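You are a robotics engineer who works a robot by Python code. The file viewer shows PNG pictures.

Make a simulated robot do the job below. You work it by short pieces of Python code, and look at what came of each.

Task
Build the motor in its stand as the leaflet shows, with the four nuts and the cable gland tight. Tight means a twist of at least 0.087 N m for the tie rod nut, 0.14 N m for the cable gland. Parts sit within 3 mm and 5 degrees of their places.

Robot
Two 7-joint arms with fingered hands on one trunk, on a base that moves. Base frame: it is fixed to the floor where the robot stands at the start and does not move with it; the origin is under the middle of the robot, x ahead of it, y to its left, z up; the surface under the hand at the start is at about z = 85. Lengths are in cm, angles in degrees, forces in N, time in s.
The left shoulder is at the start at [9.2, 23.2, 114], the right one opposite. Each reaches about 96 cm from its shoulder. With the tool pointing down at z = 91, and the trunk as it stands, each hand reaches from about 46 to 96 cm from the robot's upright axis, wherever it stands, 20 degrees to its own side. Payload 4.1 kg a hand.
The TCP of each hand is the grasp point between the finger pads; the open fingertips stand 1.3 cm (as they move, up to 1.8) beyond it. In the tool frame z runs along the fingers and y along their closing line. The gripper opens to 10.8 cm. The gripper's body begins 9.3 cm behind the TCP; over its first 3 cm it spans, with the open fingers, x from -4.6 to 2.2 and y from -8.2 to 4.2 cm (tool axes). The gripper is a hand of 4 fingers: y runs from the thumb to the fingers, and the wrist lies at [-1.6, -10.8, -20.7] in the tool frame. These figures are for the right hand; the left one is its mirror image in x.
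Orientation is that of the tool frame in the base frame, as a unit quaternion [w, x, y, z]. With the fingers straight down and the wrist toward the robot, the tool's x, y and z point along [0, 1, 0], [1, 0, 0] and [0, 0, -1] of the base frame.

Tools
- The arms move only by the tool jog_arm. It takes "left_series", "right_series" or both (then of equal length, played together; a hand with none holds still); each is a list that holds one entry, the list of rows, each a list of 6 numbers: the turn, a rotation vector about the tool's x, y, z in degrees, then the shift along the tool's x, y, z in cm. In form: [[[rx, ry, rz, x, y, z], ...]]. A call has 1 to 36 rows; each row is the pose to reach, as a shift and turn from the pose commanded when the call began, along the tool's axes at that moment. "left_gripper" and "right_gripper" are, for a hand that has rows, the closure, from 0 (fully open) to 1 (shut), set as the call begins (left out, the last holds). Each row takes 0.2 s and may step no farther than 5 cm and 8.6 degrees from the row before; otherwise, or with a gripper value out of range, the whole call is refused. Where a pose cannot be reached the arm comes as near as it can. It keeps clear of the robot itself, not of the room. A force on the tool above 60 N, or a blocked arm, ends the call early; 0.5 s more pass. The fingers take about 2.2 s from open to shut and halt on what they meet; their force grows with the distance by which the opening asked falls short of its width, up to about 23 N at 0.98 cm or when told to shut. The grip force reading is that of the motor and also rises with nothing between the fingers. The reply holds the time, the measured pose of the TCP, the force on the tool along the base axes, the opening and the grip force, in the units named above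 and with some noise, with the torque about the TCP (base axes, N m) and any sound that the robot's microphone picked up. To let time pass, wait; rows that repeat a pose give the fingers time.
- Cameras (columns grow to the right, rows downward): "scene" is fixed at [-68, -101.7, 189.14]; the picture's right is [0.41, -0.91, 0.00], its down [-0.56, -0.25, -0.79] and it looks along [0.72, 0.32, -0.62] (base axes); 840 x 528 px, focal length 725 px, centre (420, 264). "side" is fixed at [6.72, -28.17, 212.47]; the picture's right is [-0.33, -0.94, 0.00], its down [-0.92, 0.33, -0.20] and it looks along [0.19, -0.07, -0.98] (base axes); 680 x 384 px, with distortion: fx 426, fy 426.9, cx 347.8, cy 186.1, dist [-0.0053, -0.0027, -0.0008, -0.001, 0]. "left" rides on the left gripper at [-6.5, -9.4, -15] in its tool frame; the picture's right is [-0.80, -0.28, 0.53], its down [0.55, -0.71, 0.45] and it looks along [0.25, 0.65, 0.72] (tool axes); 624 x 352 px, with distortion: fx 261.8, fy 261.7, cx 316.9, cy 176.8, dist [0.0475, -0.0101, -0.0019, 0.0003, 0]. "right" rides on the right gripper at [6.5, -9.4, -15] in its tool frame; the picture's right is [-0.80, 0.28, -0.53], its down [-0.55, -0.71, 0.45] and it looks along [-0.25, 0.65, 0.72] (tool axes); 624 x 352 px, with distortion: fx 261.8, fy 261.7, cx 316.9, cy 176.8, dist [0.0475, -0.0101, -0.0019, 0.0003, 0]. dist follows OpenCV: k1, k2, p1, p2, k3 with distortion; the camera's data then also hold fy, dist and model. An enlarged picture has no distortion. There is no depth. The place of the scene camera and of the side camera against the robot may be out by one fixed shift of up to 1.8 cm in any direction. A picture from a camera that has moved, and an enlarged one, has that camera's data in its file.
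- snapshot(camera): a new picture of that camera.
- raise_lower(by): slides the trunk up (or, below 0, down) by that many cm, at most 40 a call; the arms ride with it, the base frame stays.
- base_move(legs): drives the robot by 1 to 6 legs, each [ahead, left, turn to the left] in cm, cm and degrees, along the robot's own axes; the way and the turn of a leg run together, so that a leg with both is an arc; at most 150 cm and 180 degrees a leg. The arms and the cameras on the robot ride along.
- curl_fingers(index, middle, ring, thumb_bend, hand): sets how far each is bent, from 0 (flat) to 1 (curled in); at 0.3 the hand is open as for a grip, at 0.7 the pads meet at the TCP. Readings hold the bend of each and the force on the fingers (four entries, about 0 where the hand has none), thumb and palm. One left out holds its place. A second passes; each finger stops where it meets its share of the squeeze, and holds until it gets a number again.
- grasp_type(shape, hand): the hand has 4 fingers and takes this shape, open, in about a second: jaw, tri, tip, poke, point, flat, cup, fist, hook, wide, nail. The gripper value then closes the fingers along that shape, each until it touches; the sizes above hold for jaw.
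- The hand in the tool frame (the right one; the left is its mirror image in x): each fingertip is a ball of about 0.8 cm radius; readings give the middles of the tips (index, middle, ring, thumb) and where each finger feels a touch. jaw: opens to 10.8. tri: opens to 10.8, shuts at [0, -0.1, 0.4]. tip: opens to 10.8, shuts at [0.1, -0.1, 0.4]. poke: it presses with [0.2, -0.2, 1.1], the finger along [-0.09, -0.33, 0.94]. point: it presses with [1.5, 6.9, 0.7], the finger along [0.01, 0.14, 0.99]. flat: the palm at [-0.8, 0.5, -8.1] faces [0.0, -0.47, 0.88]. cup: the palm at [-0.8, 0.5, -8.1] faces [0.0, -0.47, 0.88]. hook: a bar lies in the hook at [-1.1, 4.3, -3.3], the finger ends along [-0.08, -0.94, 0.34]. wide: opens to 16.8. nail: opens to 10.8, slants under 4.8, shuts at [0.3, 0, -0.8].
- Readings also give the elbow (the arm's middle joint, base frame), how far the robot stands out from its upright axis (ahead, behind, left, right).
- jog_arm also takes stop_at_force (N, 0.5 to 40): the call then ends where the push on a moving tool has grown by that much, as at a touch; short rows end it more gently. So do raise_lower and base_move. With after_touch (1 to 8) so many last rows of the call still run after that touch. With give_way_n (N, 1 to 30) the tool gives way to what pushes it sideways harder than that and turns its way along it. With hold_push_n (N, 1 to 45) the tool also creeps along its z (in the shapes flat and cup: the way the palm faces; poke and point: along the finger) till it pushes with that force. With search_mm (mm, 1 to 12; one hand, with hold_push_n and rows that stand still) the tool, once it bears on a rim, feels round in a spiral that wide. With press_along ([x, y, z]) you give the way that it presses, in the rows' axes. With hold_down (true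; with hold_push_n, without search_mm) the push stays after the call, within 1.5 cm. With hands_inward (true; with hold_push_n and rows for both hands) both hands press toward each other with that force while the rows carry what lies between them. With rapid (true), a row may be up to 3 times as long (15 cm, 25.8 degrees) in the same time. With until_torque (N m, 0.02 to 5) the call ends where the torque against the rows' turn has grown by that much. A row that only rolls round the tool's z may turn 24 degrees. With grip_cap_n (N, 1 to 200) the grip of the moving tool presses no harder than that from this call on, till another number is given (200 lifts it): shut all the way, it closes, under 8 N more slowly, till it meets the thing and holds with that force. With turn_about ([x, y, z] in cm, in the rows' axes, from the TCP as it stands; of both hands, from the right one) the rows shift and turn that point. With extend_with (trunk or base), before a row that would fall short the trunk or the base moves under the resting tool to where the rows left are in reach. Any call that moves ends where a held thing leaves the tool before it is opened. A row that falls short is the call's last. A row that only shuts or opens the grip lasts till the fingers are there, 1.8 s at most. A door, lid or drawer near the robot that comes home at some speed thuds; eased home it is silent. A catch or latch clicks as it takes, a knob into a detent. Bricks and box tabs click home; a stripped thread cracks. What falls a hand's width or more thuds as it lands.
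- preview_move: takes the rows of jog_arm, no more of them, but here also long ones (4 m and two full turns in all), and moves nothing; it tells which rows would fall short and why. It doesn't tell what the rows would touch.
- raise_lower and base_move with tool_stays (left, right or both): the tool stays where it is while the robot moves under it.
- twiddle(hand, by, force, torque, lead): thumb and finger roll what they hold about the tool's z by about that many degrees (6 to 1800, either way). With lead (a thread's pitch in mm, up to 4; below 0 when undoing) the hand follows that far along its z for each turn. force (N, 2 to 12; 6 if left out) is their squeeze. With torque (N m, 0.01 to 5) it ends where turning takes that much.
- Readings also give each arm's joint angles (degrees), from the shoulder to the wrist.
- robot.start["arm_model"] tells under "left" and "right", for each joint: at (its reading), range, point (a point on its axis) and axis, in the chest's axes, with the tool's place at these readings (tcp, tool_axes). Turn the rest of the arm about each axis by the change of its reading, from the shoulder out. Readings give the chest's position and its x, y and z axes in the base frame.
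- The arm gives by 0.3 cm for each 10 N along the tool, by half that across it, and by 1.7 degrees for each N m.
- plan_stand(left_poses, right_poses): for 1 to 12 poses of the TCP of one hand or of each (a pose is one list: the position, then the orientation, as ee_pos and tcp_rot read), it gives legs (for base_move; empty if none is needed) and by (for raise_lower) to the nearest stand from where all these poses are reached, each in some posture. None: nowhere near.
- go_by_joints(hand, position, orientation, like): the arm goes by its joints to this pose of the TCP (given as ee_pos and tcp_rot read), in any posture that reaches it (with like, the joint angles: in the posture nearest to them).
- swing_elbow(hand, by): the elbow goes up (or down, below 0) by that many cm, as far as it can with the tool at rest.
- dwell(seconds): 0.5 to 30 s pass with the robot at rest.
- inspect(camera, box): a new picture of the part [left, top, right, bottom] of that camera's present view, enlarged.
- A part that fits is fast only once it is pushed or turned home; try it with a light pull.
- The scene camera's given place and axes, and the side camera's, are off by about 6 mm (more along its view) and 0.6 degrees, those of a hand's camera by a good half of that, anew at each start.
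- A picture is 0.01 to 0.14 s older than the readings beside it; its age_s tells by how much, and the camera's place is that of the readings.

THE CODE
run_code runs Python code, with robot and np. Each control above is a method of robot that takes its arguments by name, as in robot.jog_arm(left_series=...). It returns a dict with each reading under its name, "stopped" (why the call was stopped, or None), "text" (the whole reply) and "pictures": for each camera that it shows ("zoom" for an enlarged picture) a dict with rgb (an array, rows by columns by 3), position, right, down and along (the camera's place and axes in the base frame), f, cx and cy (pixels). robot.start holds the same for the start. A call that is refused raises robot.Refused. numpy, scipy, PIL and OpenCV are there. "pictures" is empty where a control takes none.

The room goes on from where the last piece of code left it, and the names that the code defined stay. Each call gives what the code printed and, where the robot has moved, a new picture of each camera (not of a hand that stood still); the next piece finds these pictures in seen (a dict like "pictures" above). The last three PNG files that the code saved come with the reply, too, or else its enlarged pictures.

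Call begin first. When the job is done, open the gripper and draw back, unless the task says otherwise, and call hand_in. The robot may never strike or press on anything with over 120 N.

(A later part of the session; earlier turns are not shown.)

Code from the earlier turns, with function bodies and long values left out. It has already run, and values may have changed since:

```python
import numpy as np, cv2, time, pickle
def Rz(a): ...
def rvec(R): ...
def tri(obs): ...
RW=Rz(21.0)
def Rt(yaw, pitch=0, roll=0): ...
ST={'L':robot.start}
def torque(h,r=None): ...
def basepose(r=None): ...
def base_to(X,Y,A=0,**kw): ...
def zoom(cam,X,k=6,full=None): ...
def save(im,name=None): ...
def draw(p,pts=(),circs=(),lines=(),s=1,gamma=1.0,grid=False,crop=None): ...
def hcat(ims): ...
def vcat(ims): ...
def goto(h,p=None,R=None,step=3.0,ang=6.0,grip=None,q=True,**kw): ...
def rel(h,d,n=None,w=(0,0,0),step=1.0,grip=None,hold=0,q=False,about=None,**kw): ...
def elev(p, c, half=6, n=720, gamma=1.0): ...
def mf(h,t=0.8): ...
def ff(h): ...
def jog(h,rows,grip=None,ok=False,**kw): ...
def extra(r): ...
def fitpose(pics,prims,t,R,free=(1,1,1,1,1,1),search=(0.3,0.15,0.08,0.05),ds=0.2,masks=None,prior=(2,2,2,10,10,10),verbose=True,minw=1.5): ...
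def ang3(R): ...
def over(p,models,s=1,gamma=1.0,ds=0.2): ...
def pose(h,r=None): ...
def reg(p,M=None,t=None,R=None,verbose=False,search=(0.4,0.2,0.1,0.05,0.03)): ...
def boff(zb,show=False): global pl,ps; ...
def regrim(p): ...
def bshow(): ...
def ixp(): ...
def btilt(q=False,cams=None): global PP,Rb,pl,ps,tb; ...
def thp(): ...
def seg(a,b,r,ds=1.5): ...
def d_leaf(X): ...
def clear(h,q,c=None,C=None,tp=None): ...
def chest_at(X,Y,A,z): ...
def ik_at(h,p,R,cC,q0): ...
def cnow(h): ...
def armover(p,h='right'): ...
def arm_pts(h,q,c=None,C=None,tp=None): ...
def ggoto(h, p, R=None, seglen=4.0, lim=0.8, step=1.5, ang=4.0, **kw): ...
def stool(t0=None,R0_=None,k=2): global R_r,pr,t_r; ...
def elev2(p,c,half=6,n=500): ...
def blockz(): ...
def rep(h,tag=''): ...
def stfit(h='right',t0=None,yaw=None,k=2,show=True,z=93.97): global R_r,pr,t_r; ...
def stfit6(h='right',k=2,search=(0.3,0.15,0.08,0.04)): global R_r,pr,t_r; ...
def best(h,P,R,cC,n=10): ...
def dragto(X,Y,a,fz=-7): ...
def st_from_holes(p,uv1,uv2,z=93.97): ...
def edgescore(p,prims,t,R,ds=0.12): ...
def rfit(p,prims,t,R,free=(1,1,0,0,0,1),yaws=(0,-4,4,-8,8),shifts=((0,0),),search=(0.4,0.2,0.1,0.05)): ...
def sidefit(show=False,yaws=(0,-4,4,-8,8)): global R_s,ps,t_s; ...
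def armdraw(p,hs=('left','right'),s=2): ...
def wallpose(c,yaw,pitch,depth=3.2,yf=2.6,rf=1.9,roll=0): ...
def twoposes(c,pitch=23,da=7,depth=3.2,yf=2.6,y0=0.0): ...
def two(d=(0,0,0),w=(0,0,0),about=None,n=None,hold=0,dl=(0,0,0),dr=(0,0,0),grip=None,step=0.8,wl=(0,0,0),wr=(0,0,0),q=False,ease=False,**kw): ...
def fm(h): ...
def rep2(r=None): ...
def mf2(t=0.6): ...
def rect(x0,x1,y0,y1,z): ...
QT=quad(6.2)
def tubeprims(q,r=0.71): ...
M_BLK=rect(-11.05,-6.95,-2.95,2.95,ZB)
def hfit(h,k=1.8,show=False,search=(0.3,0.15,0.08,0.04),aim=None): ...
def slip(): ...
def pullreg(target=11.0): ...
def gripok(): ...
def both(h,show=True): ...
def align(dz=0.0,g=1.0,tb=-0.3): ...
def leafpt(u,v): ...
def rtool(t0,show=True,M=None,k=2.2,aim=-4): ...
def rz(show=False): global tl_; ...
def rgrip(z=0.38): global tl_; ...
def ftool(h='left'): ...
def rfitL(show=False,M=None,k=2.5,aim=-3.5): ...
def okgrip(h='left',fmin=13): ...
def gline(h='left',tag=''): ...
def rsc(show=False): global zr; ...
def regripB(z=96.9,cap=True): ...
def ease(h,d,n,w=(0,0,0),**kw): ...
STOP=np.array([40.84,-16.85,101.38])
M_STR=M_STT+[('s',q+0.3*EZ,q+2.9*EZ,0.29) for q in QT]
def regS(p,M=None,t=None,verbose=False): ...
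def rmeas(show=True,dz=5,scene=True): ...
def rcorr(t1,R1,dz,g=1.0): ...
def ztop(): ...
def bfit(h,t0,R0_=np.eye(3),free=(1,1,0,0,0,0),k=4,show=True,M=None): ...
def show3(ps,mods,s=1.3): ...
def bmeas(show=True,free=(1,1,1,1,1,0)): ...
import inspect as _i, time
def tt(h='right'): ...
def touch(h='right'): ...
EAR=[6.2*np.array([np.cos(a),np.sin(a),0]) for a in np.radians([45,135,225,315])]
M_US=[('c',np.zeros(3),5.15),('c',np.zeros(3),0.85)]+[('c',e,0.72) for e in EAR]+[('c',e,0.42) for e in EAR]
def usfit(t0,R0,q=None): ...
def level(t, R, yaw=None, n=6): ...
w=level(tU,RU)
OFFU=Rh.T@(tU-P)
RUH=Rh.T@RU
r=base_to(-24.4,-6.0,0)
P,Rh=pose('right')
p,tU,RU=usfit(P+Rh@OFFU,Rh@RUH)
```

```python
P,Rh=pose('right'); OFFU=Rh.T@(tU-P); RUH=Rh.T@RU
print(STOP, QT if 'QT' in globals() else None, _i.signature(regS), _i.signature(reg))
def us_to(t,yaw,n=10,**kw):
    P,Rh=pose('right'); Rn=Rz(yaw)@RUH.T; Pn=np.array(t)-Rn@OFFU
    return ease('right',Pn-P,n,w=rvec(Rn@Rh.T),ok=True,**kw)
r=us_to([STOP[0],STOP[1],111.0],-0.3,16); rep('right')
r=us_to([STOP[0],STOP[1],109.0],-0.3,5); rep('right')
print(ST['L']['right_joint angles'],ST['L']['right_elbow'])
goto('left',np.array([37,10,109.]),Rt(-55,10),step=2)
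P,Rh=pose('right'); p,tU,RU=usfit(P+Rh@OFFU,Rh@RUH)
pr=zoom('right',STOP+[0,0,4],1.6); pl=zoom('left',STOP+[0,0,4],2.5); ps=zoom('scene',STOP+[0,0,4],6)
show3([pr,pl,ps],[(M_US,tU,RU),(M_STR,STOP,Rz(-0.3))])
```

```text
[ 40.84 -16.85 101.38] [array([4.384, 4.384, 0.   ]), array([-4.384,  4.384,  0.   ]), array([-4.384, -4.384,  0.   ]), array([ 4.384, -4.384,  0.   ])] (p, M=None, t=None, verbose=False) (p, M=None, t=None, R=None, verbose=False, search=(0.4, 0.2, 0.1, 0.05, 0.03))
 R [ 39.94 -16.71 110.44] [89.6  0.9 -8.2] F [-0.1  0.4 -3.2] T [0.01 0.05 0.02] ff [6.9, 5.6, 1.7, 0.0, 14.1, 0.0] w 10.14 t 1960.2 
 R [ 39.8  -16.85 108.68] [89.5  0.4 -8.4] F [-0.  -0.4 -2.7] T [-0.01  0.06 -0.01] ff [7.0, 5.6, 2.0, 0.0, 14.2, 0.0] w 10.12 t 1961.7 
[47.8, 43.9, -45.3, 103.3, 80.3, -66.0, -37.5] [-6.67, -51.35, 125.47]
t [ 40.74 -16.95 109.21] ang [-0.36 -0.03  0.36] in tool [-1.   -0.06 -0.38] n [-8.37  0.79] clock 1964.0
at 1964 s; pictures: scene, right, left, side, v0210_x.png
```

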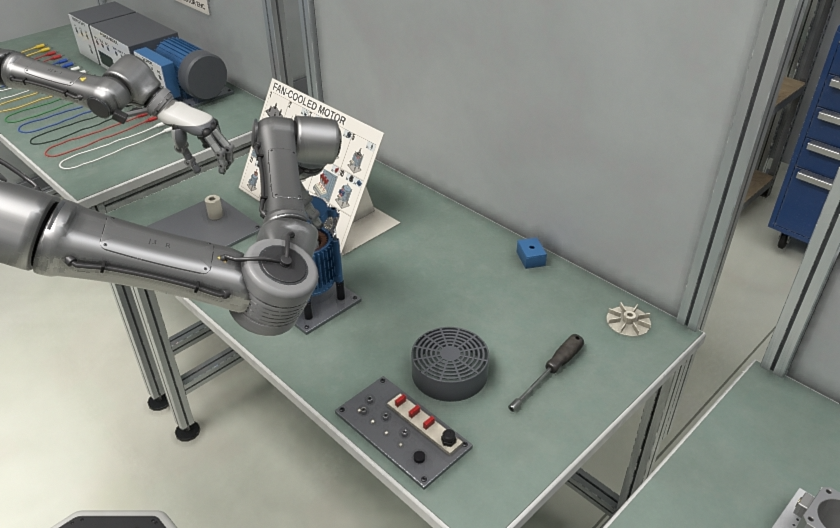

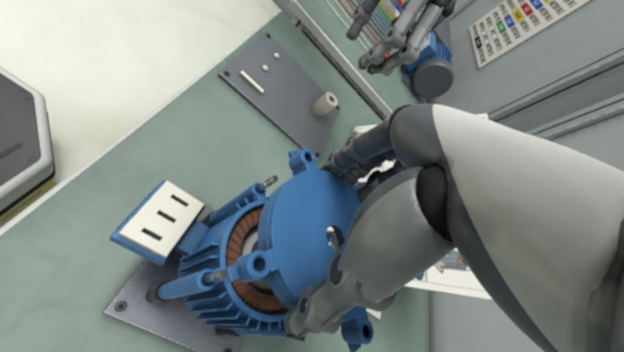

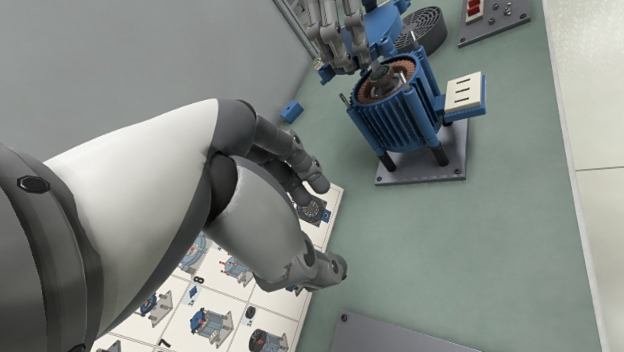

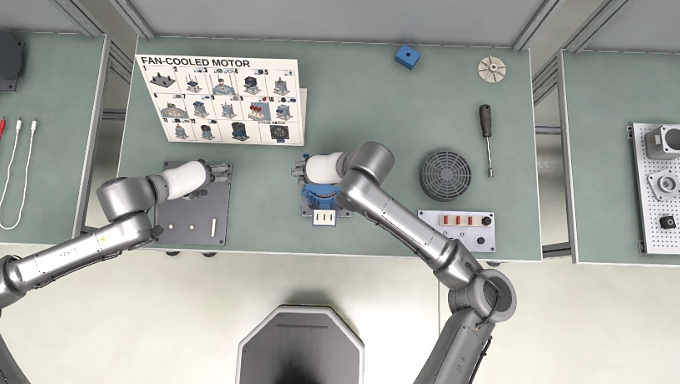

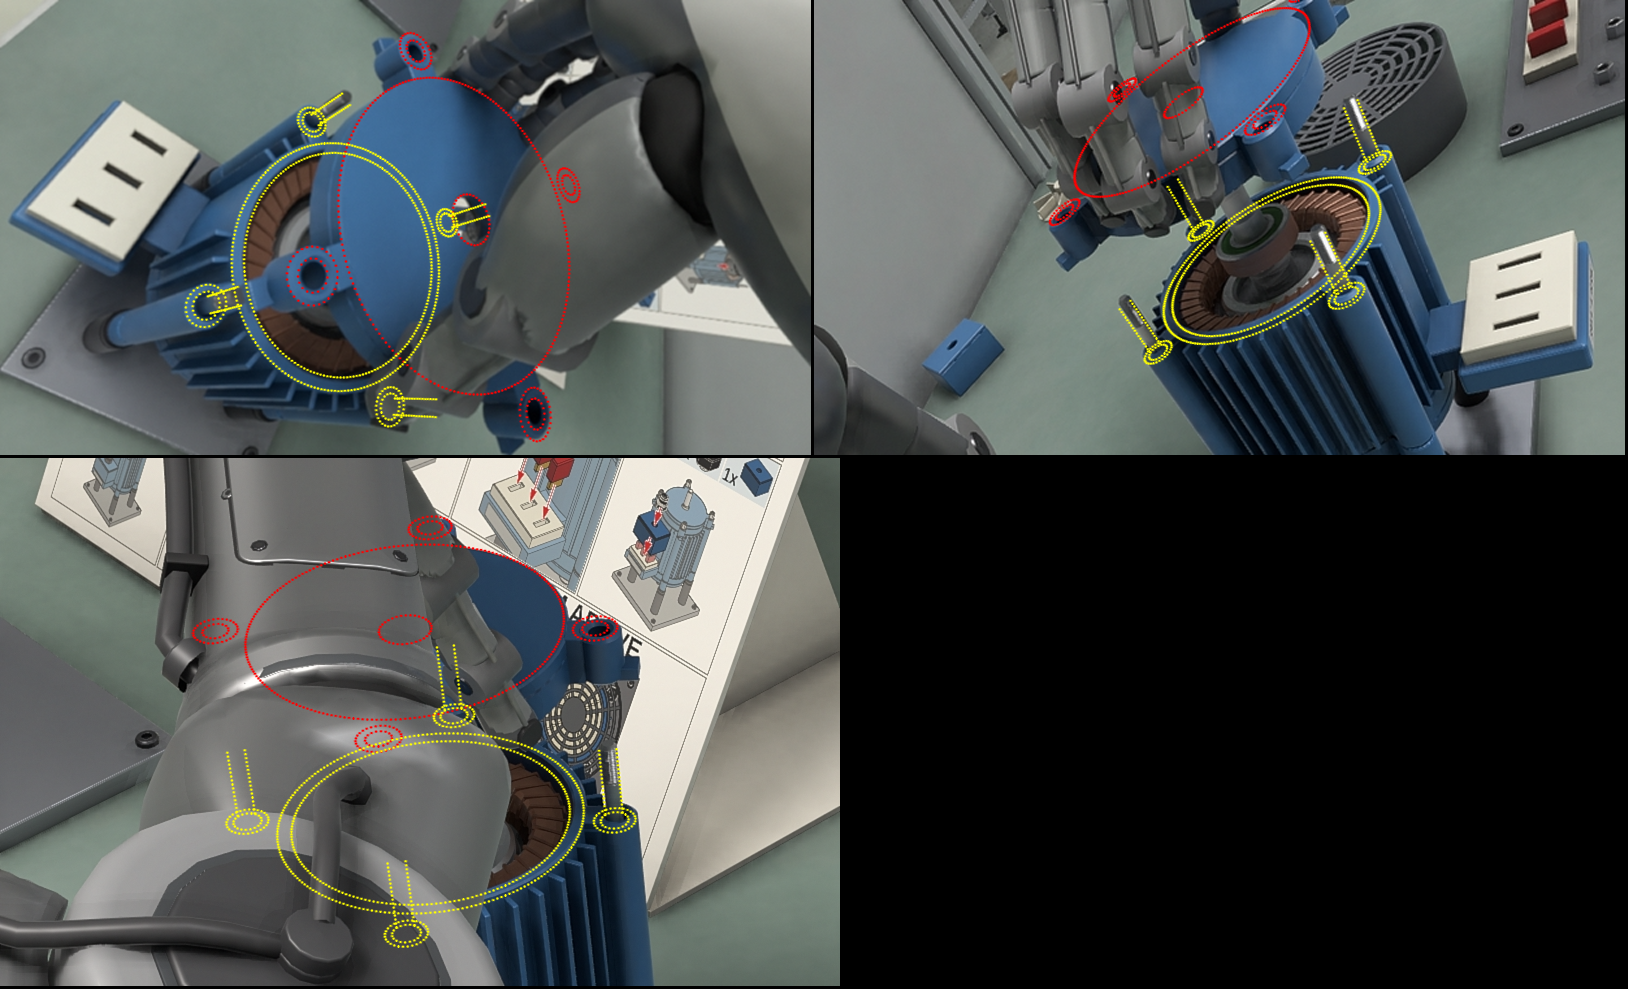

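```python
r=ease('right',(0.05,0.05,-1.6),5,ok=True); mf('right'); rep('right')
M_US2=M_US+[('s',e+[0,0,-0.1],e+[0,0,-1.0],0.72) for e in EAR]
def look_us(t0,R0,show=True,zc=3):
    pr=zoom('right',STOP+[0,0,zc],1.6); pl=zoom('left',STOP+[0,0,zc],2.5)
    out=[]
    for q in (pr,pl):
        out.append(reg(q,M_STR+M_BLK,STOP,Rz(-0.3),verbose=True))
    t,R=fitpose(out,M_US2,t0,R0); print('rel',np.round(t-STOP,2),np.round(ang3(R),2))
    if show: 
        ims=[over(q,[(M_US2,t,R),(M_STR+M_BLK,STOP,Rz(-0.3))],s=2.2,ds=0.2) for q in out]; save(vcat(ims))
    return out,t,R
o,tU,RU=look_us(tU+[0,0,-1.6],RU)
```

```text
R [ 39.87 -16.96 106.84] [89.5  0.4 -8.4] F [ 0.3  0.1 -2. ] T [0.02 0.02 0.  ] ff [7.2, 5.6, 1.8, 0.1, 14.0, 0.0] w 10.12 t 1966.3 
reg right [0.05 0.13 0.  ]
reg left [ 0.13 -0.17 -0.44]
fit t [ 40.74 -17.01 107.55] yaw/tilt [-0.7   0.6   1.43] inliers 197/730
rel [-0.1  -0.16  6.17] [-0.7   0.6   1.43]
at 1966 s; pictures: scene, right, side, v0211_x.png
```

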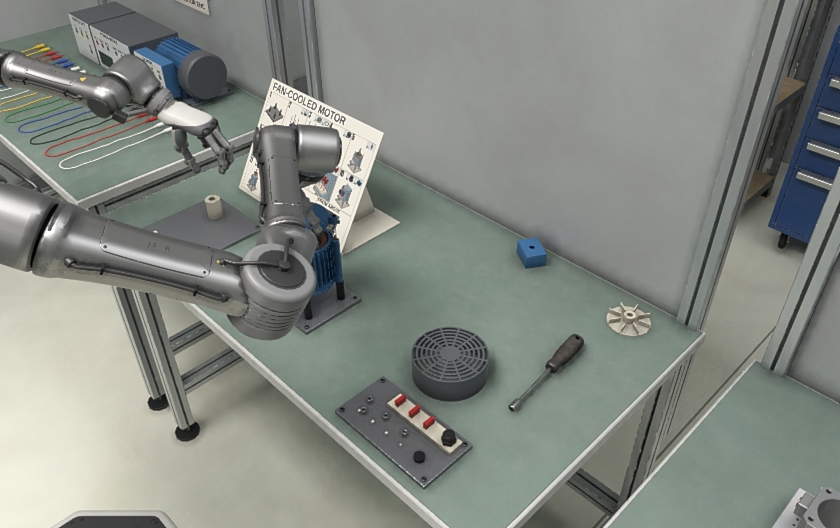

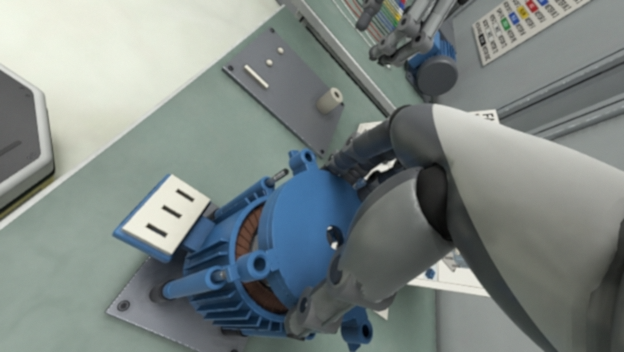

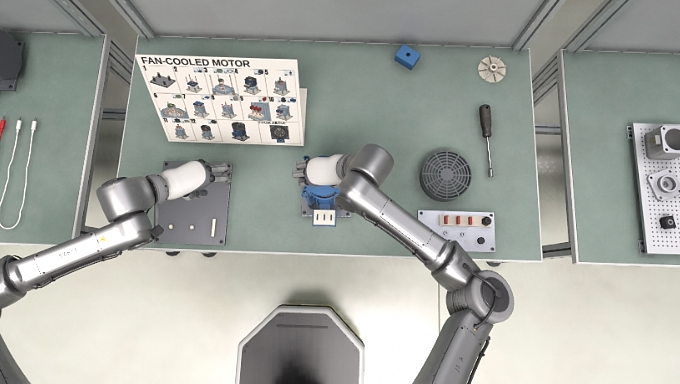

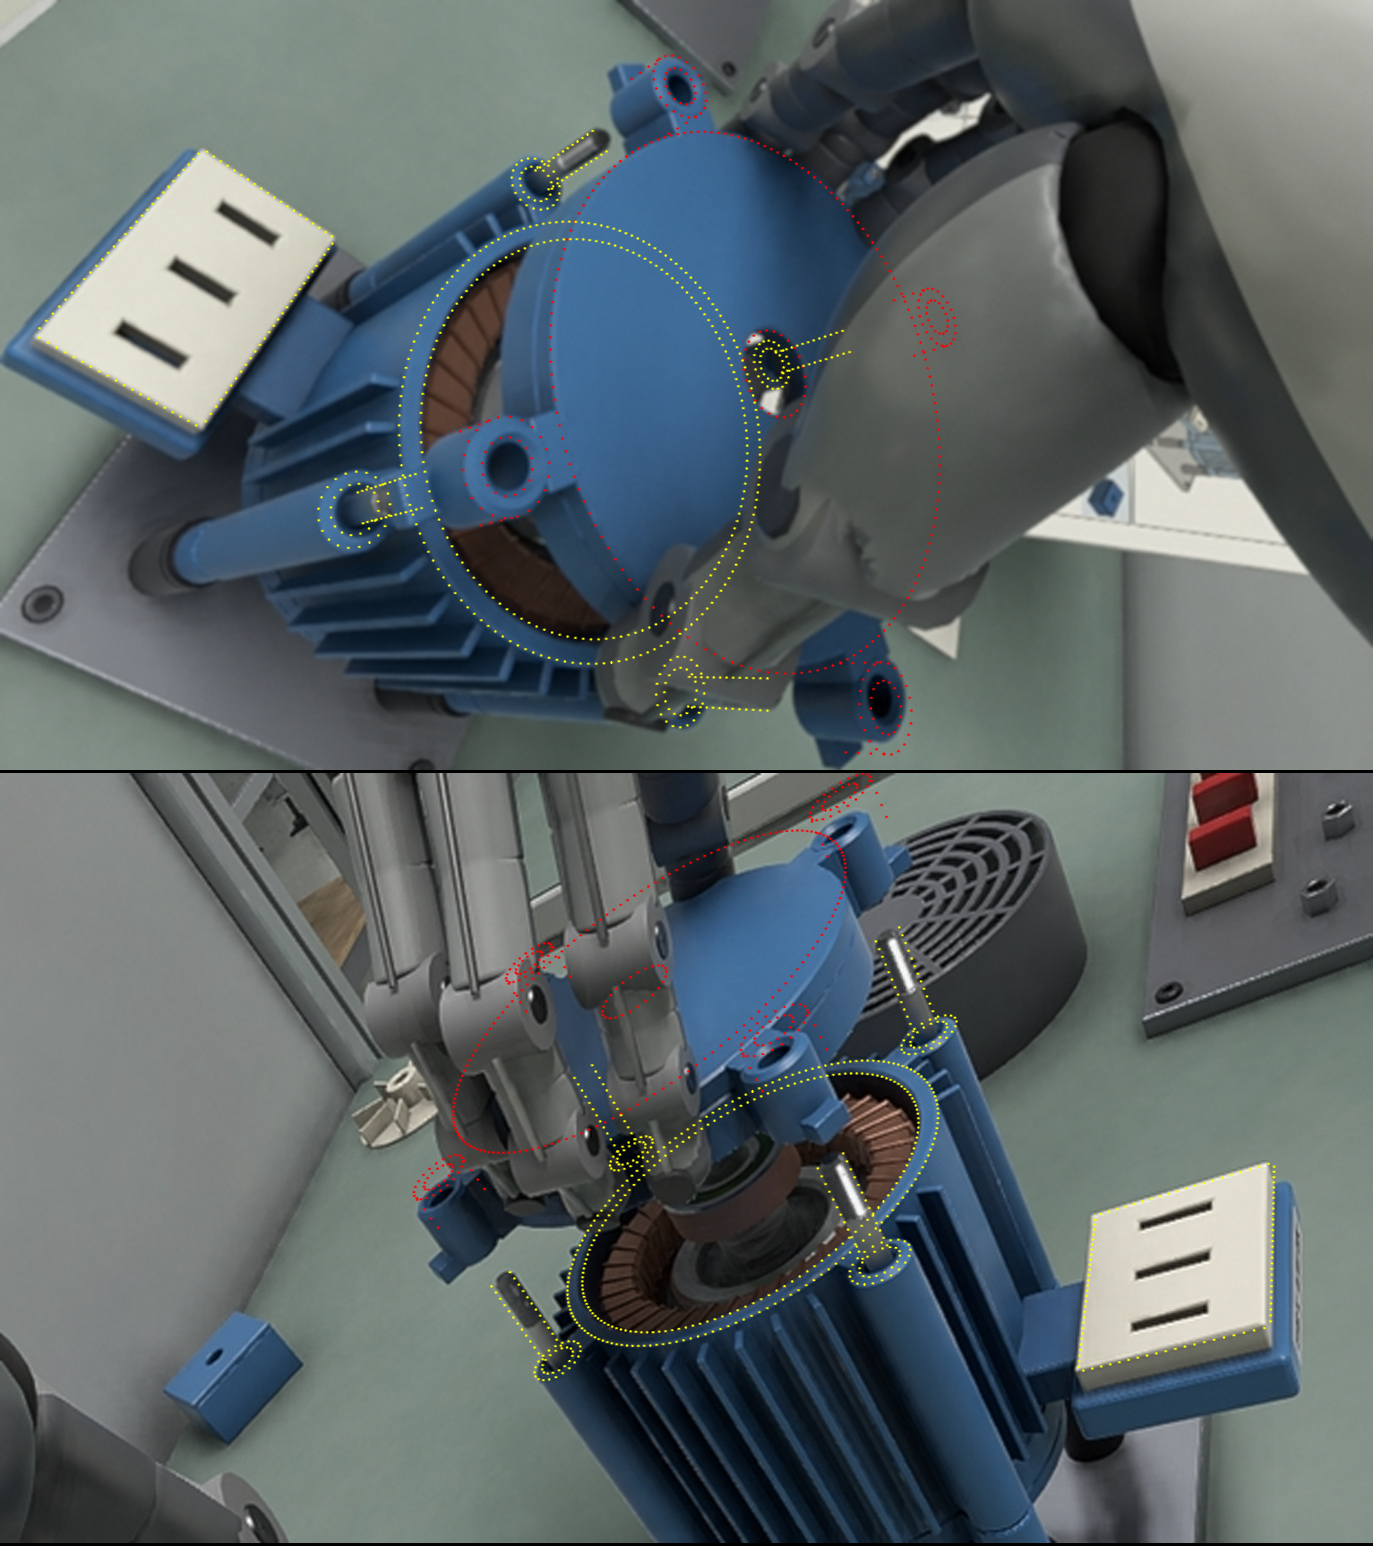

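```python
qr,ql=o; S=2.2
def uv(a,b): return (np.array([a,b])+0.5)/S-0.5
pts_={'e135':((679,88),(773,283)),'e225':((507,464),(843,60)),'rod135':((600,139),(835,390)),'tube135':((538,183),(876,487)),'tube225':((357,508),(930,264))}
for k,(a,b) in pts_.items():
    print(k,tri([(qr,uv(*a)),(ql,uv(*b))]))
print(STOP+QT[1],STOP+QT[2])
for q in o: 
    t,R=fitpose([q],M_STR+M_BLK,STOP,Rz(-0.3))
t,R=fitpose([qr],M_US2,tU,RU)
t,R=fitpose([ql],M_US2,tU+[0,0,-0.6],RU)
```

```text
e135 (array([ 36.546, -12.281, 107.117]), array([0.021, 0.021]))
e225 (array([ 36.507, -21.086, 107.039]), array([0.062, 0.062]))
rod135 (array([ 36.434, -12.378, 104.235]), array([0.056, 0.056]))
tube135 (array([ 36.517, -12.437, 101.448]), array([0.008, 0.008]))
tube225 (array([ 36.445, -21.171, 101.319]), array([0.041, 0.041]))
[ 36.456 -12.466 101.38 ] [ 36.456 -21.234 101.38 ]
fit t [ 40.81 -16.86 101.47] yaw/tilt [-0.07 -0.41 -0.24] inliers 259/657
fit t [ 40.81 -16.73 101.47] yaw/tilt [ 0.23 -0.21  0.3 ] inliers 266/657
fit t [ 40.82 -16.88 107.38] yaw/tilt [-0.32  0.48  0.45] inliers 138/371
fit t [ 40.72 -16.66 107.09] yaw/tilt [-1.94  1.17 -0.2 ] inliers 113/371
at 1966 s; pictures: none, as the robot has not moved
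```

```python
def mfv(h='right'):
    return RW@np.array(ST['L'][h+'_mean force'])
def down(h,n,dz=0.2,lim=4.0,f0=None,tag=''):
    if f0 is None: mf(h,0.8); f0=mfv(h)
    for i in range(n):
        P,Rh=pose(h); d=Rh.T@np.array([0,0,-dz]); row=np.r_[0,0,0,d]
        r=jog(h,[row]*4,ok=True); f=mfv(h)-f0; P,Rh=pose(h)
        print(np.round(P,2),'dF',np.round(f,1),'T',np.round(torque(h),2),r[h+'_finger forces'][:5],r['stopped'] or '', [l for l in r['text'].split('\n') if 'sound' in l or 'heard' in l])
        if np.linalg.norm(f)>lim: break
    return f0
r=rel('right',(-0.04,-0.08,0),n=1,hold=2,ok=True)
f0=down('right',9,0.2,3.5)
pr=zoom('right',STOP+[0,0,3],1.6); pl=zoom('left',STOP+[0,0,3],3)
save(vcat([draw(pr,s=2),draw(pl,s=2)]))
```

```text
R p [ 39.87 -16.96 106.84] ypr [89.5  0.4 -8.4] F [ 0.6 -0.4 -2.2] T [-0.02  0.05 -0.03] w 10.12 g 18.2 stop: None
    right_touch: [[0.73, 4.91, 0.36], [-0.98, 5.34, 0.51], [-2.56, 4.71, 0.08], [-0.78, -5.01, 0.23]]
[ 39.83 -16.94 106.79] dF [ 0.  -0.4 -0.2] T [-0.02  0.02 -0.02] [7.1, 5.6, 1.0, 0.0, 13.4]  []
[ 39.8  -16.91 106.55] dF [ 0.2 -0.2 -0.2] T [-0.01  0.04  0.02] [6.9, 5.5, 1.5, 0.0, 13.5]  []
[ 39.84 -16.89 106.39] dF [ 0.1 -0.2 -0.2] T [0.02 0.05 0.01] [6.9, 5.5, 1.4, 0.1, 13.4]  []
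[ 39.88 -16.94 106.13] dF [-0.3 -0.4  0.5] T [-0.05  0.04  0.01] [6.8, 5.5, 1.4, 0.0, 13.4]  []
[ 39.96 -16.89 106.02] dF [ 0.1 -0.3 -0.1] T [-0.02  0.03 -0.01] [7.1, 5.3, 1.3, 0.0, 13.5]  []
[ 39.97 -16.93 105.72] dF [-0.1 -0.4 -0.1] T [ 0.01 -0.01  0.  ] [7.0, 5.3, 1.4, 0.0, 13.4]  []
[ 39.87 -16.98 105.55] dF [-0.3 -0.3 -0.1] T [0.01 0.07 0.03] [7.0, 5.3, 1.6, 0.1, 13.8]  []
[ 39.86 -16.79 105.38] dF [-0.5 -0.5  0.2] T [0.04 0.01 0.  ] [6.9, 5.2, 1.7, 0.0, 14.1]  []
[ 39.87 -16.91 105.17] dF [-1.8 -0.2  0.2] T [0.   0.04 0.  ] [7.2, 5.4, 1.8, 0.1, 14.3]  []
at 1980 s; pictures: scene, right, side, v0212_x.png
```

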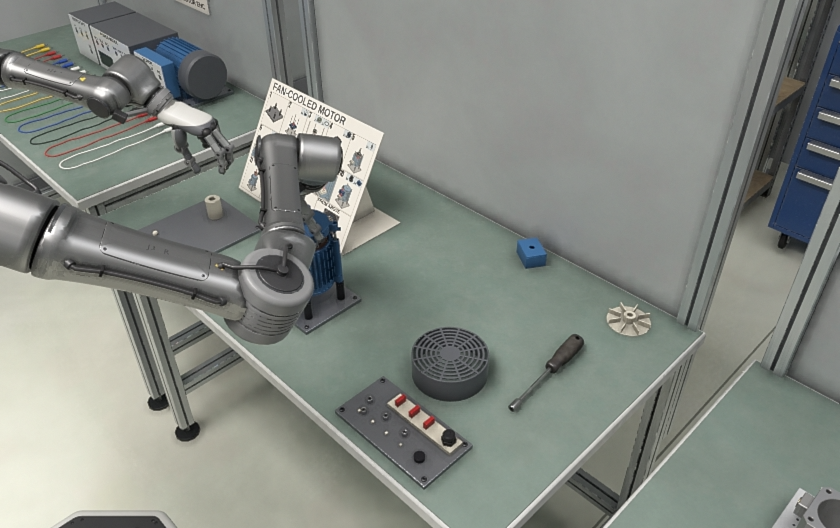

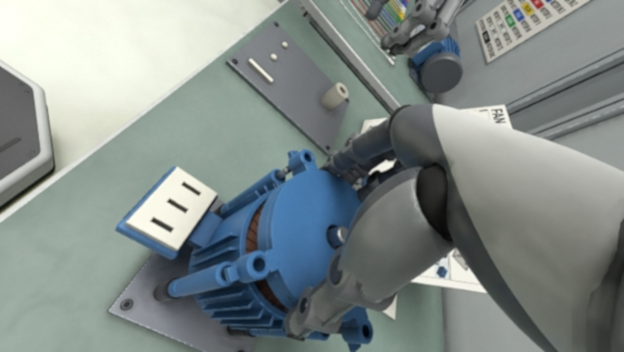

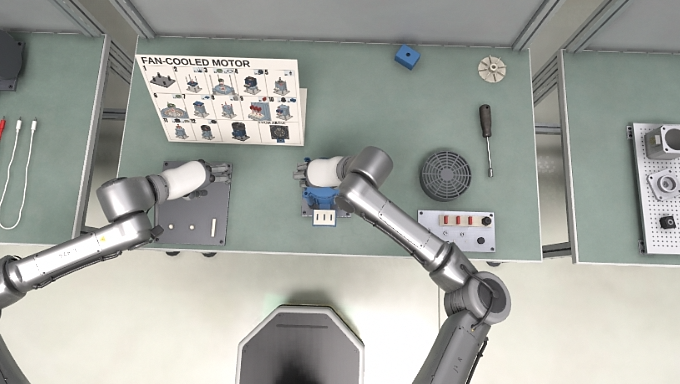

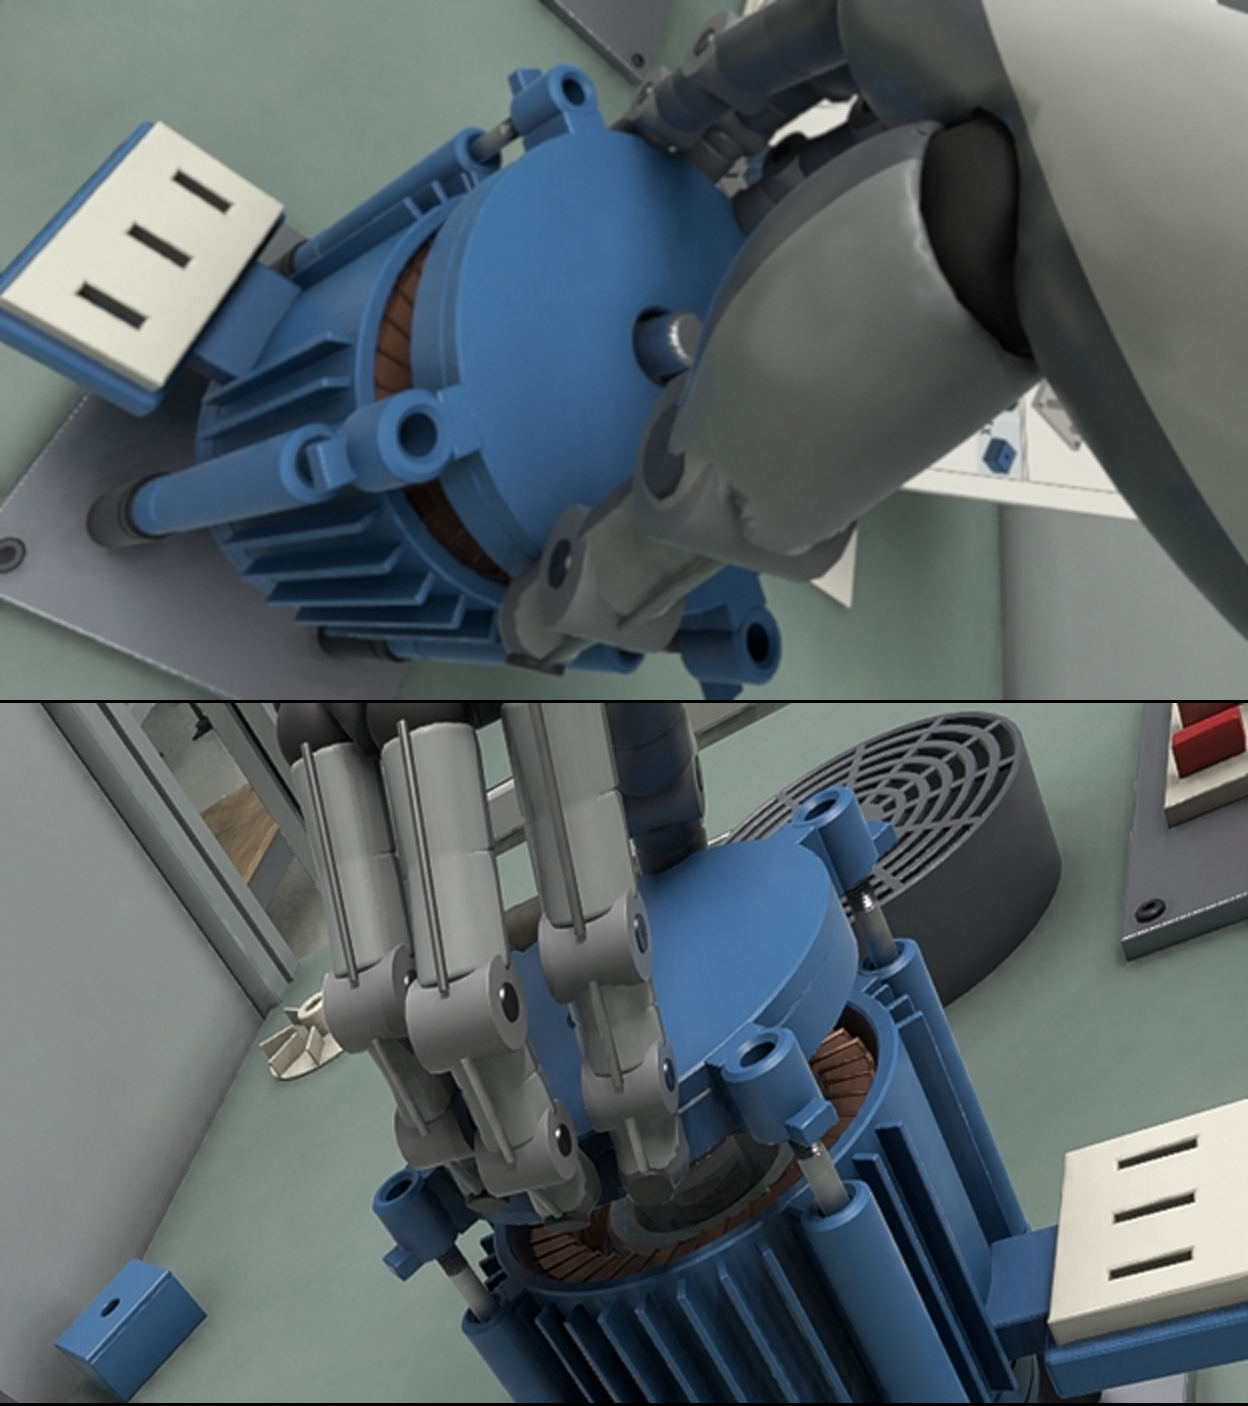

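```python
def down2(h,n,dz=0.2,lim=4.0,f0=None,k=0.02,zlim=None,rows=4):
    if f0 is None: mf(h,0.8); f0=mfv(h)
    f=mfv(h)-f0
    for i in range(n):
        P,Rh=pose(h); lat=np.clip(k*f[:2]*(np.abs(f[:2])>0.8),-0.08,0.08)
        d=Rh.T@np.array([lat[0],lat[1],-dz]); row=np.r_[0,0,0,d]
        r=jog(h,[row]*rows,ok=True); f=mfv(h)-f0; P,Rh=pose(h)
        print(np.round(P,2),'dF',np.round(f,1),'T',np.round(torque(h),2),r[h+'_finger forces'][:5],r['stopped'] or '', [l for l in r['text'].split('\n') if 'sound' in l or 'heard' in l])
        if np.linalg.norm(f)>lim or (zlim is not None and f[2]>zlim): break
    return f0
down2('right',14,0.2,5,f0,zlim=3.5)
pr=zoom('right',STOP+[0,0,2],1.6); pl=zoom('left',STOP+[0,0,2],3)
save(vcat([draw(pr,s=2),draw(pl,s=2)]))
```

```text
[ 39.8  -16.85 105.02] dF [-0.1 -0.2  0.1] T [0.02 0.02 0.04] [7.7, 5.3, 1.5, 0.0, 13.7]  []
[ 39.75 -16.81 104.69] dF [ 0.2 -0.3 -0.2] T [-0.01  0.03  0.  ] [7.7, 5.1, 1.4, 0.0, 13.6]  []
[ 39.84 -17.06 104.5 ] dF [-1.1 -0.  -0. ] T [0.02 0.04 0.04] [7.8, 5.2, 1.4, 0.0, 13.5]  []
[ 39.77 -16.84 104.37] dF [-0.9 -1.   0. ] T [-0.02  0.02 -0.01] [7.6, 5.1, 1.4, 0.0, 13.9]  []
[ 39.78 -16.8  104.14] dF [-0.6 -0.5  0.1] T [-0.02  0.    0.01] [6.8, 4.9, 1.7, 0.1, 13.6]  []
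[ 39.7  -17.   104.06] dF [-1.4 -0.4  0.1] T [0.02 0.04 0.01] [7.0, 5.0, 1.7, 0.0, 14.1]  []
[ 39.86 -16.42 104.52] dF [-5.  -1.5 16.9] T [-0.22  0.08 -0.02] [0.0, 0.1, 0.0, 0.0, 0.0]  []
at 1990 s; pictures: scene, right, side, v0213_x.png
```

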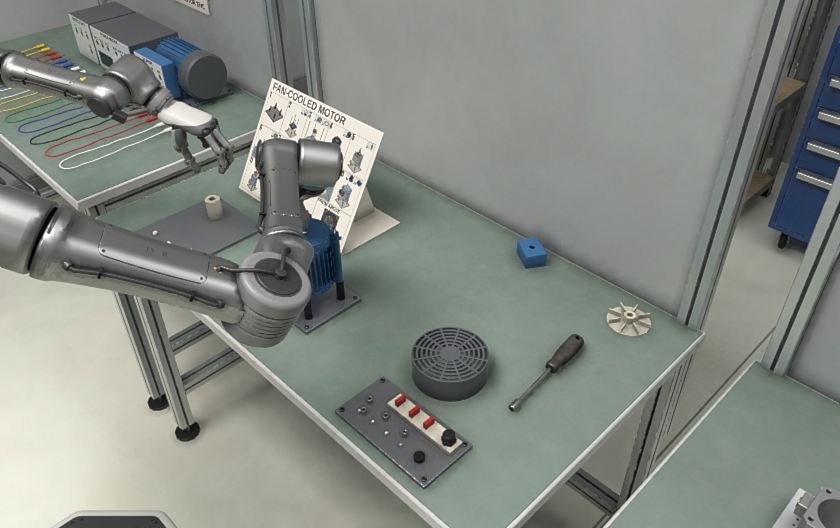

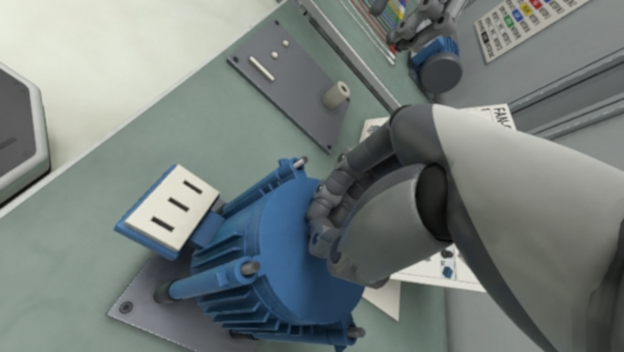

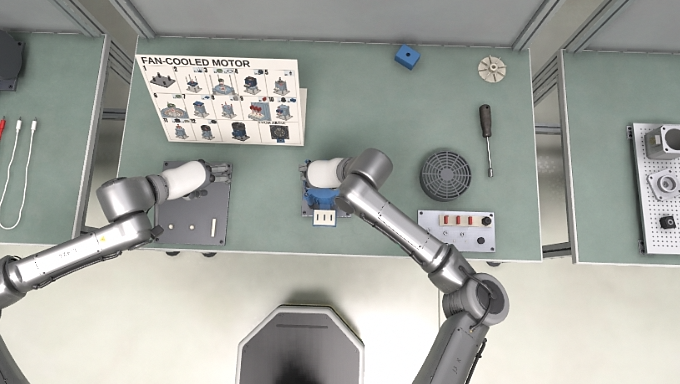

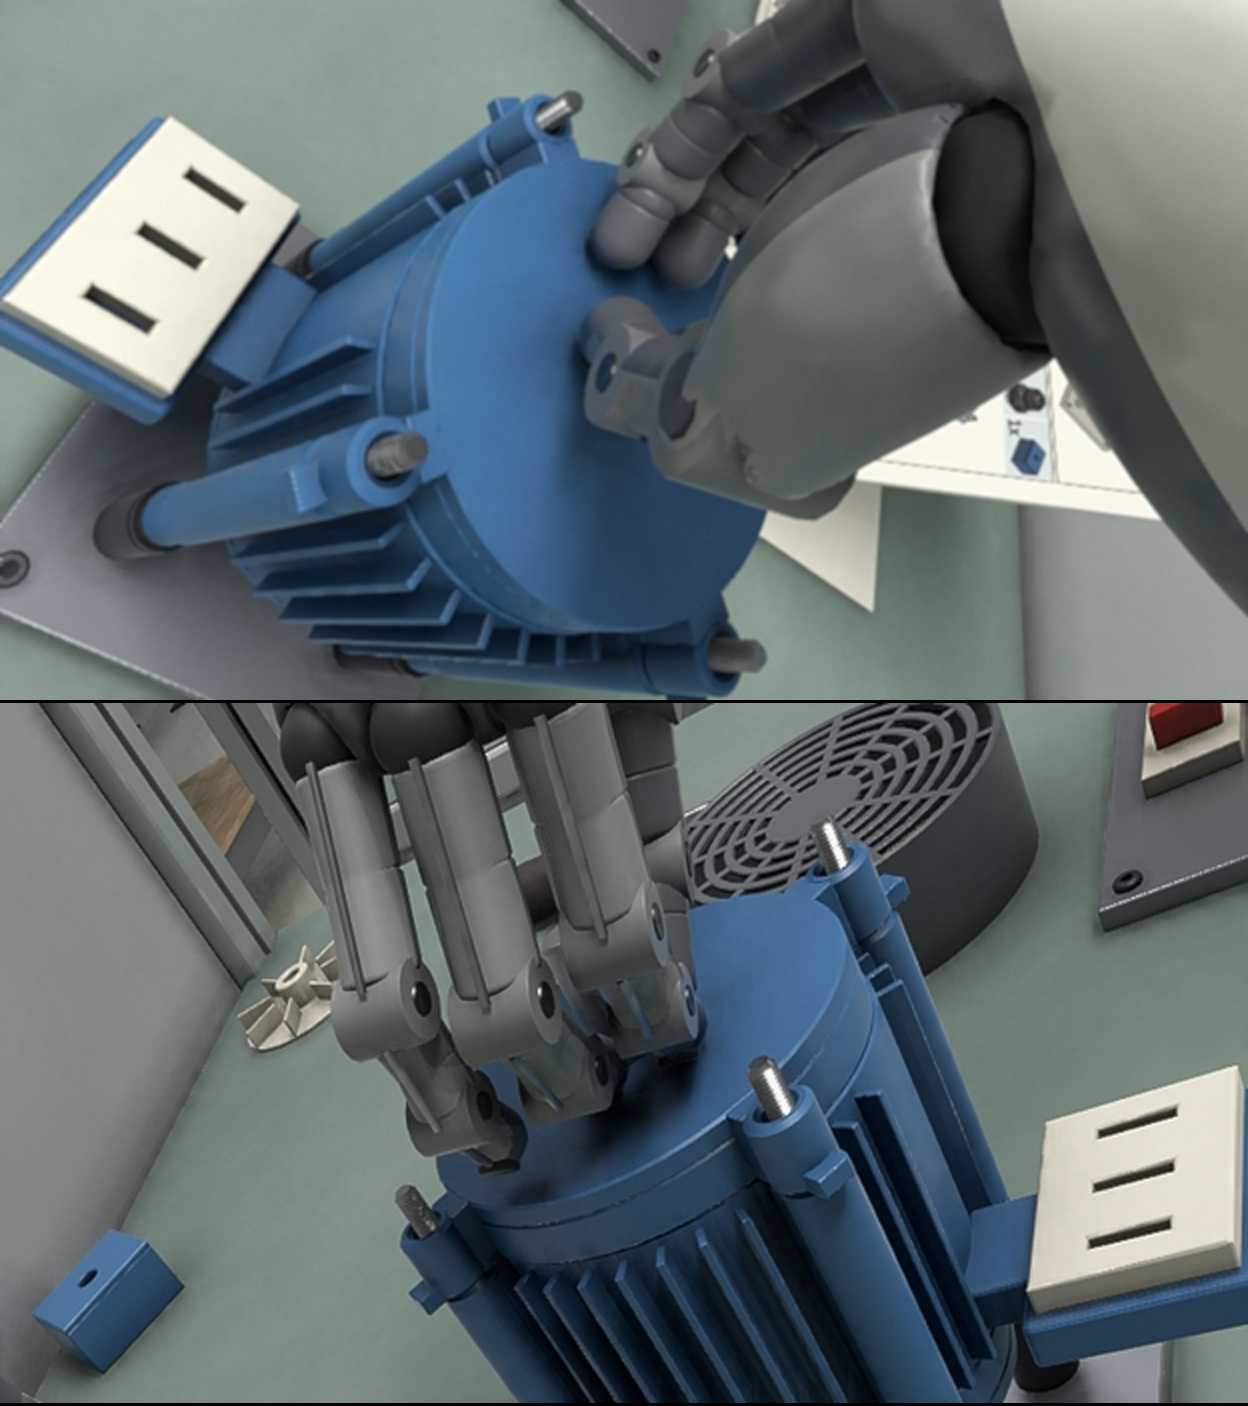

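```python
mf('right',0.5); rep('right'); tt(); print(touch())
r=jog('right',[np.r_[0,0,0,pose('right')[1].T@np.array([0,0,0.5])]]*3,grip=0.55,ok=True); rep('right'); tt()
r=rel('right',(0,0,7),step=1.0,ok=True)
goto('right',np.array([47,-33,109.]),Rt(80,12),step=2)
pr=zoom('right',STOP+[0,0,1],2.5); pl=zoom('left',STOP+[0,0,1],3.5); ps=zoom('side',STOP+[0,0,1],6)
save(vcat([hcat([draw(pr,s=1.5),draw(pl,s=1.5)]),draw(ps,s=1.3)]))
```

```text
R [ 39.82 -16.46 104.83] [89.6  1.1 -8.4] F [-5.1  0.3 29.5] T [ 0.62  0.41 -0.09] ff [0.6, 0.2, 0.0, 0.0, 0.4, 0.1] w 0.0 t 1991.0 
wide 0.0 [[0.92, 0.5, 0.4], [-0.88, 0.6, 0.53], [-2.66, 2.04, 0.03], [0.16, -0.8, 0.25]] [0.7, 0.7, 0.61, 0.72]
[[1.37, 0.46, 1.12], None, None, [0.47, -0.97, 1.26]]
 R [ 39.75 -16.79 104.4 ] [89.7  0.9 -8.5] F [-0.2 -1.6  3.8] T [ 0.05 -0.01 -0.01] ff [0.0, 2.7, 0.1, 0.0, 0.6, 0.0] w 7.42 t 1992.2 
wide 7.42 [[0.71, 5.56, 0.13], [-1.0, 4.34, 0.37], [-2.84, 4.61, 0.05], [-0.5, -4.64, 0.15]] [0.36, 0.44, 0.42, 0.44]
R p [ 39.75 -16.86 111.17] ypr [89.7  0.7 -8.5] F [-0.4  0.1  0.5] T [ 0.02  0.04 -0.02] w 7.49 g 0.0 stop: None
at 1997 s; pictures: scene, right, side, v0214_x.png
```

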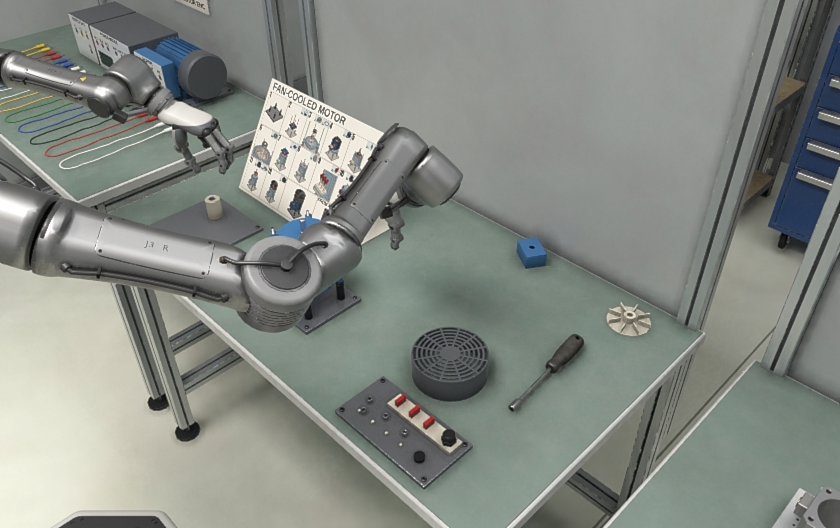

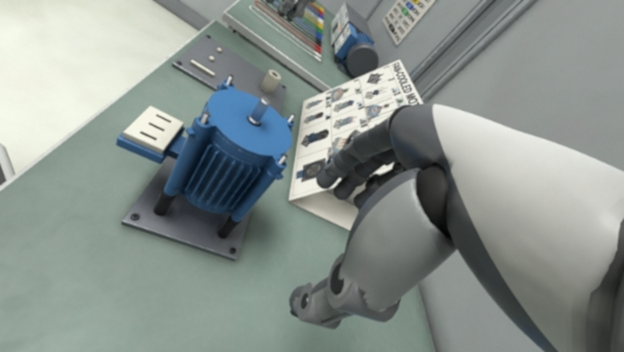

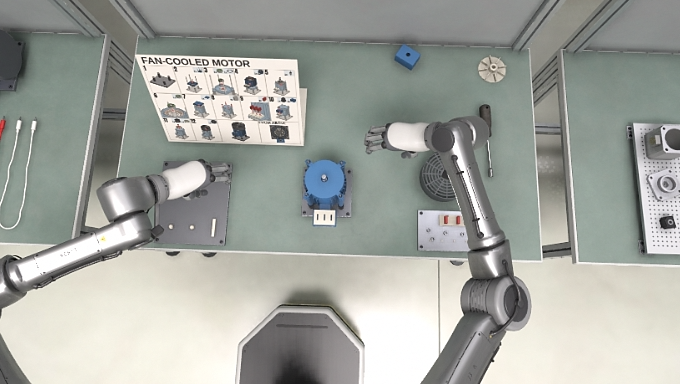

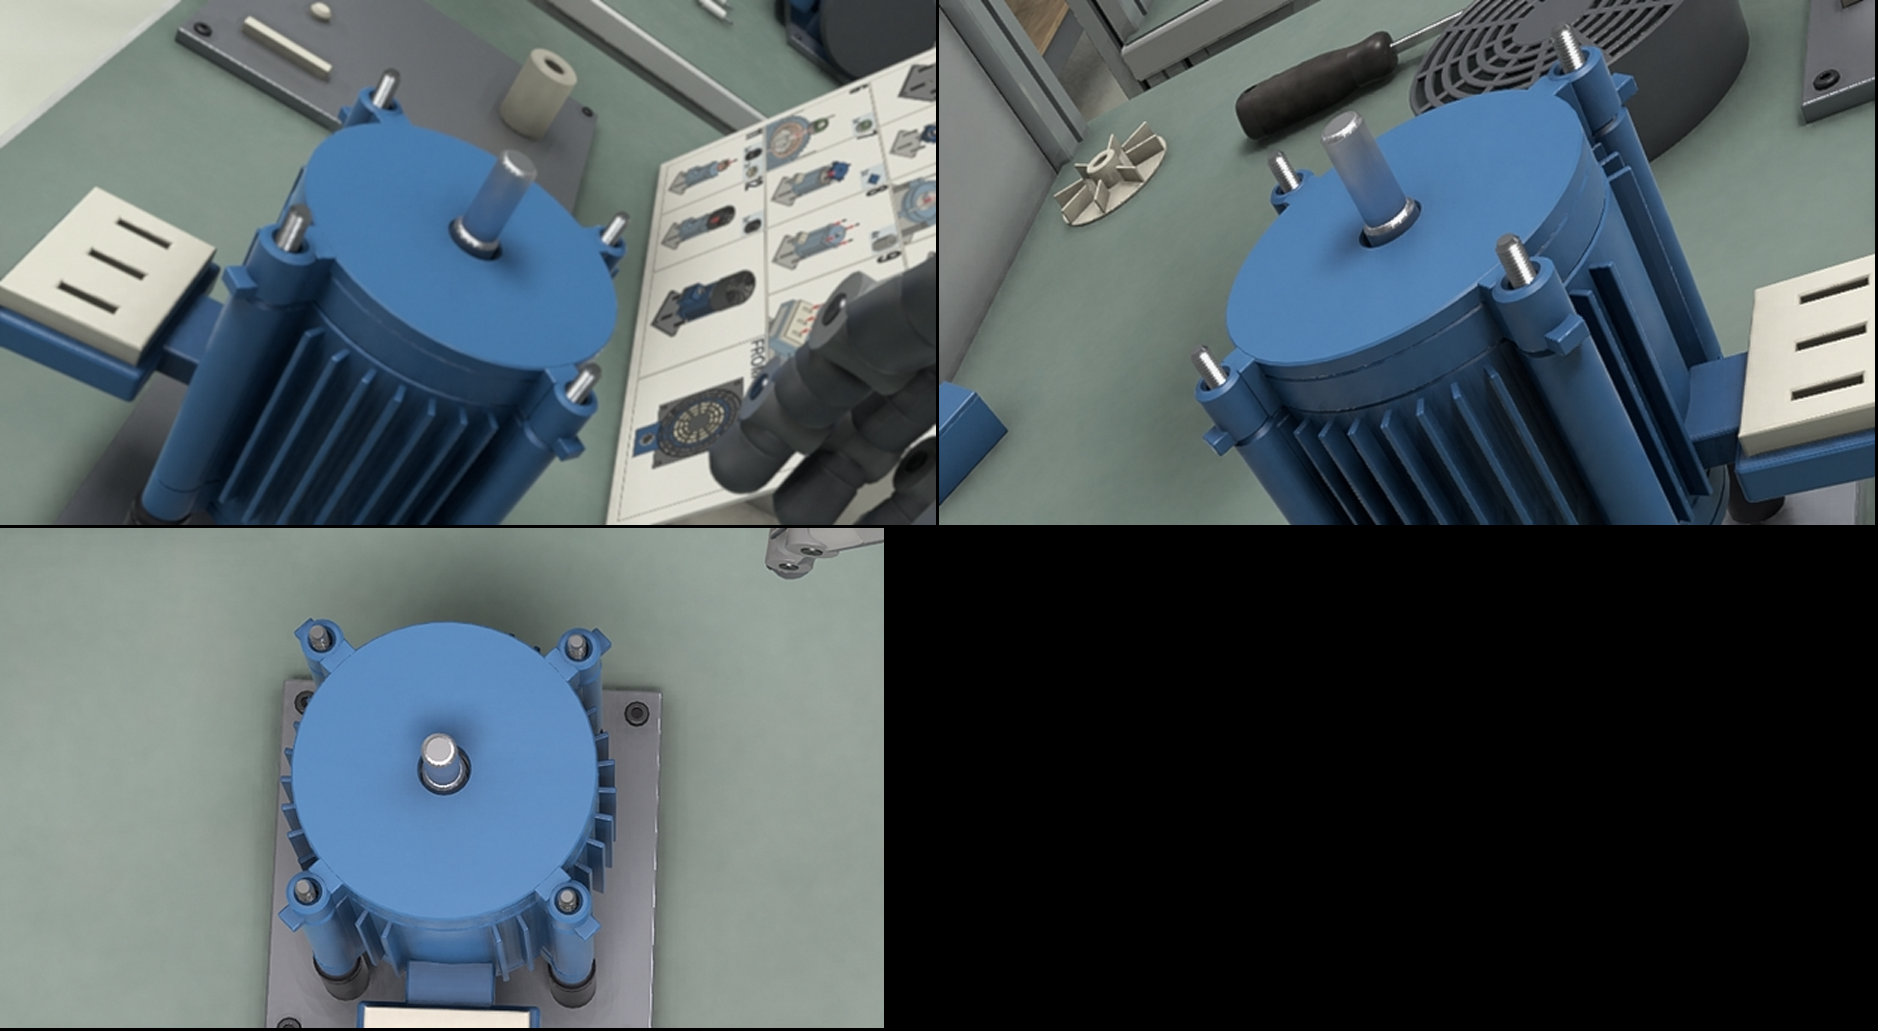

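```python
t,R=fitpose([pr],M_US2,STOP+[0,0,1.7],Rz(-0.3)); t,R=fitpose([pl],M_US2,STOP+[0,0,1.7],Rz(-0.3)); t,R=fitpose([pr,pl],M_US2,STOP+[0,0,1.7],Rz(-0.3))
UT=t.copy()
z1=zoom('left',STOP+QT[1]+[0,0,1],6); z2=zoom('left',STOP+QT[0]+[0,0,1],6); z3=zoom('right',STOP+QT[2]+[0,0,1],6); z4=zoom('right',STOP+QT[3]+[0,0,1],6)
save(vcat([hcat([elev(z1,STOP+QT[1]+[0,0,1.2],2.5,600,gamma=0.8),elev(z2,STOP+QT[0]+[0,0,1.2],2.5,600,gamma=0.8)]),hcat([elev(z3,STOP+QT[2]+[0,0,1.2],2.5,600,gamma=0.8),elev(z4,STOP+QT[3]+[0,0,1.2],2.5,600,gamma=0.8)])]))
```

```text
fit t [ 40.82 -17.07 103.41] yaw/tilt [-0.71 -0.14 -0.39] inliers 195/371
fit t [ 40.75 -16.67 103.22] yaw/tilt [-0.75 -0.47  0.32] inliers 92/371
fit t [ 40.82 -16.75 103.19] yaw/tilt [-0.65 -0.72 -0.73] inliers 191/742
at 1997 s; pictures: v0215_x.png
```

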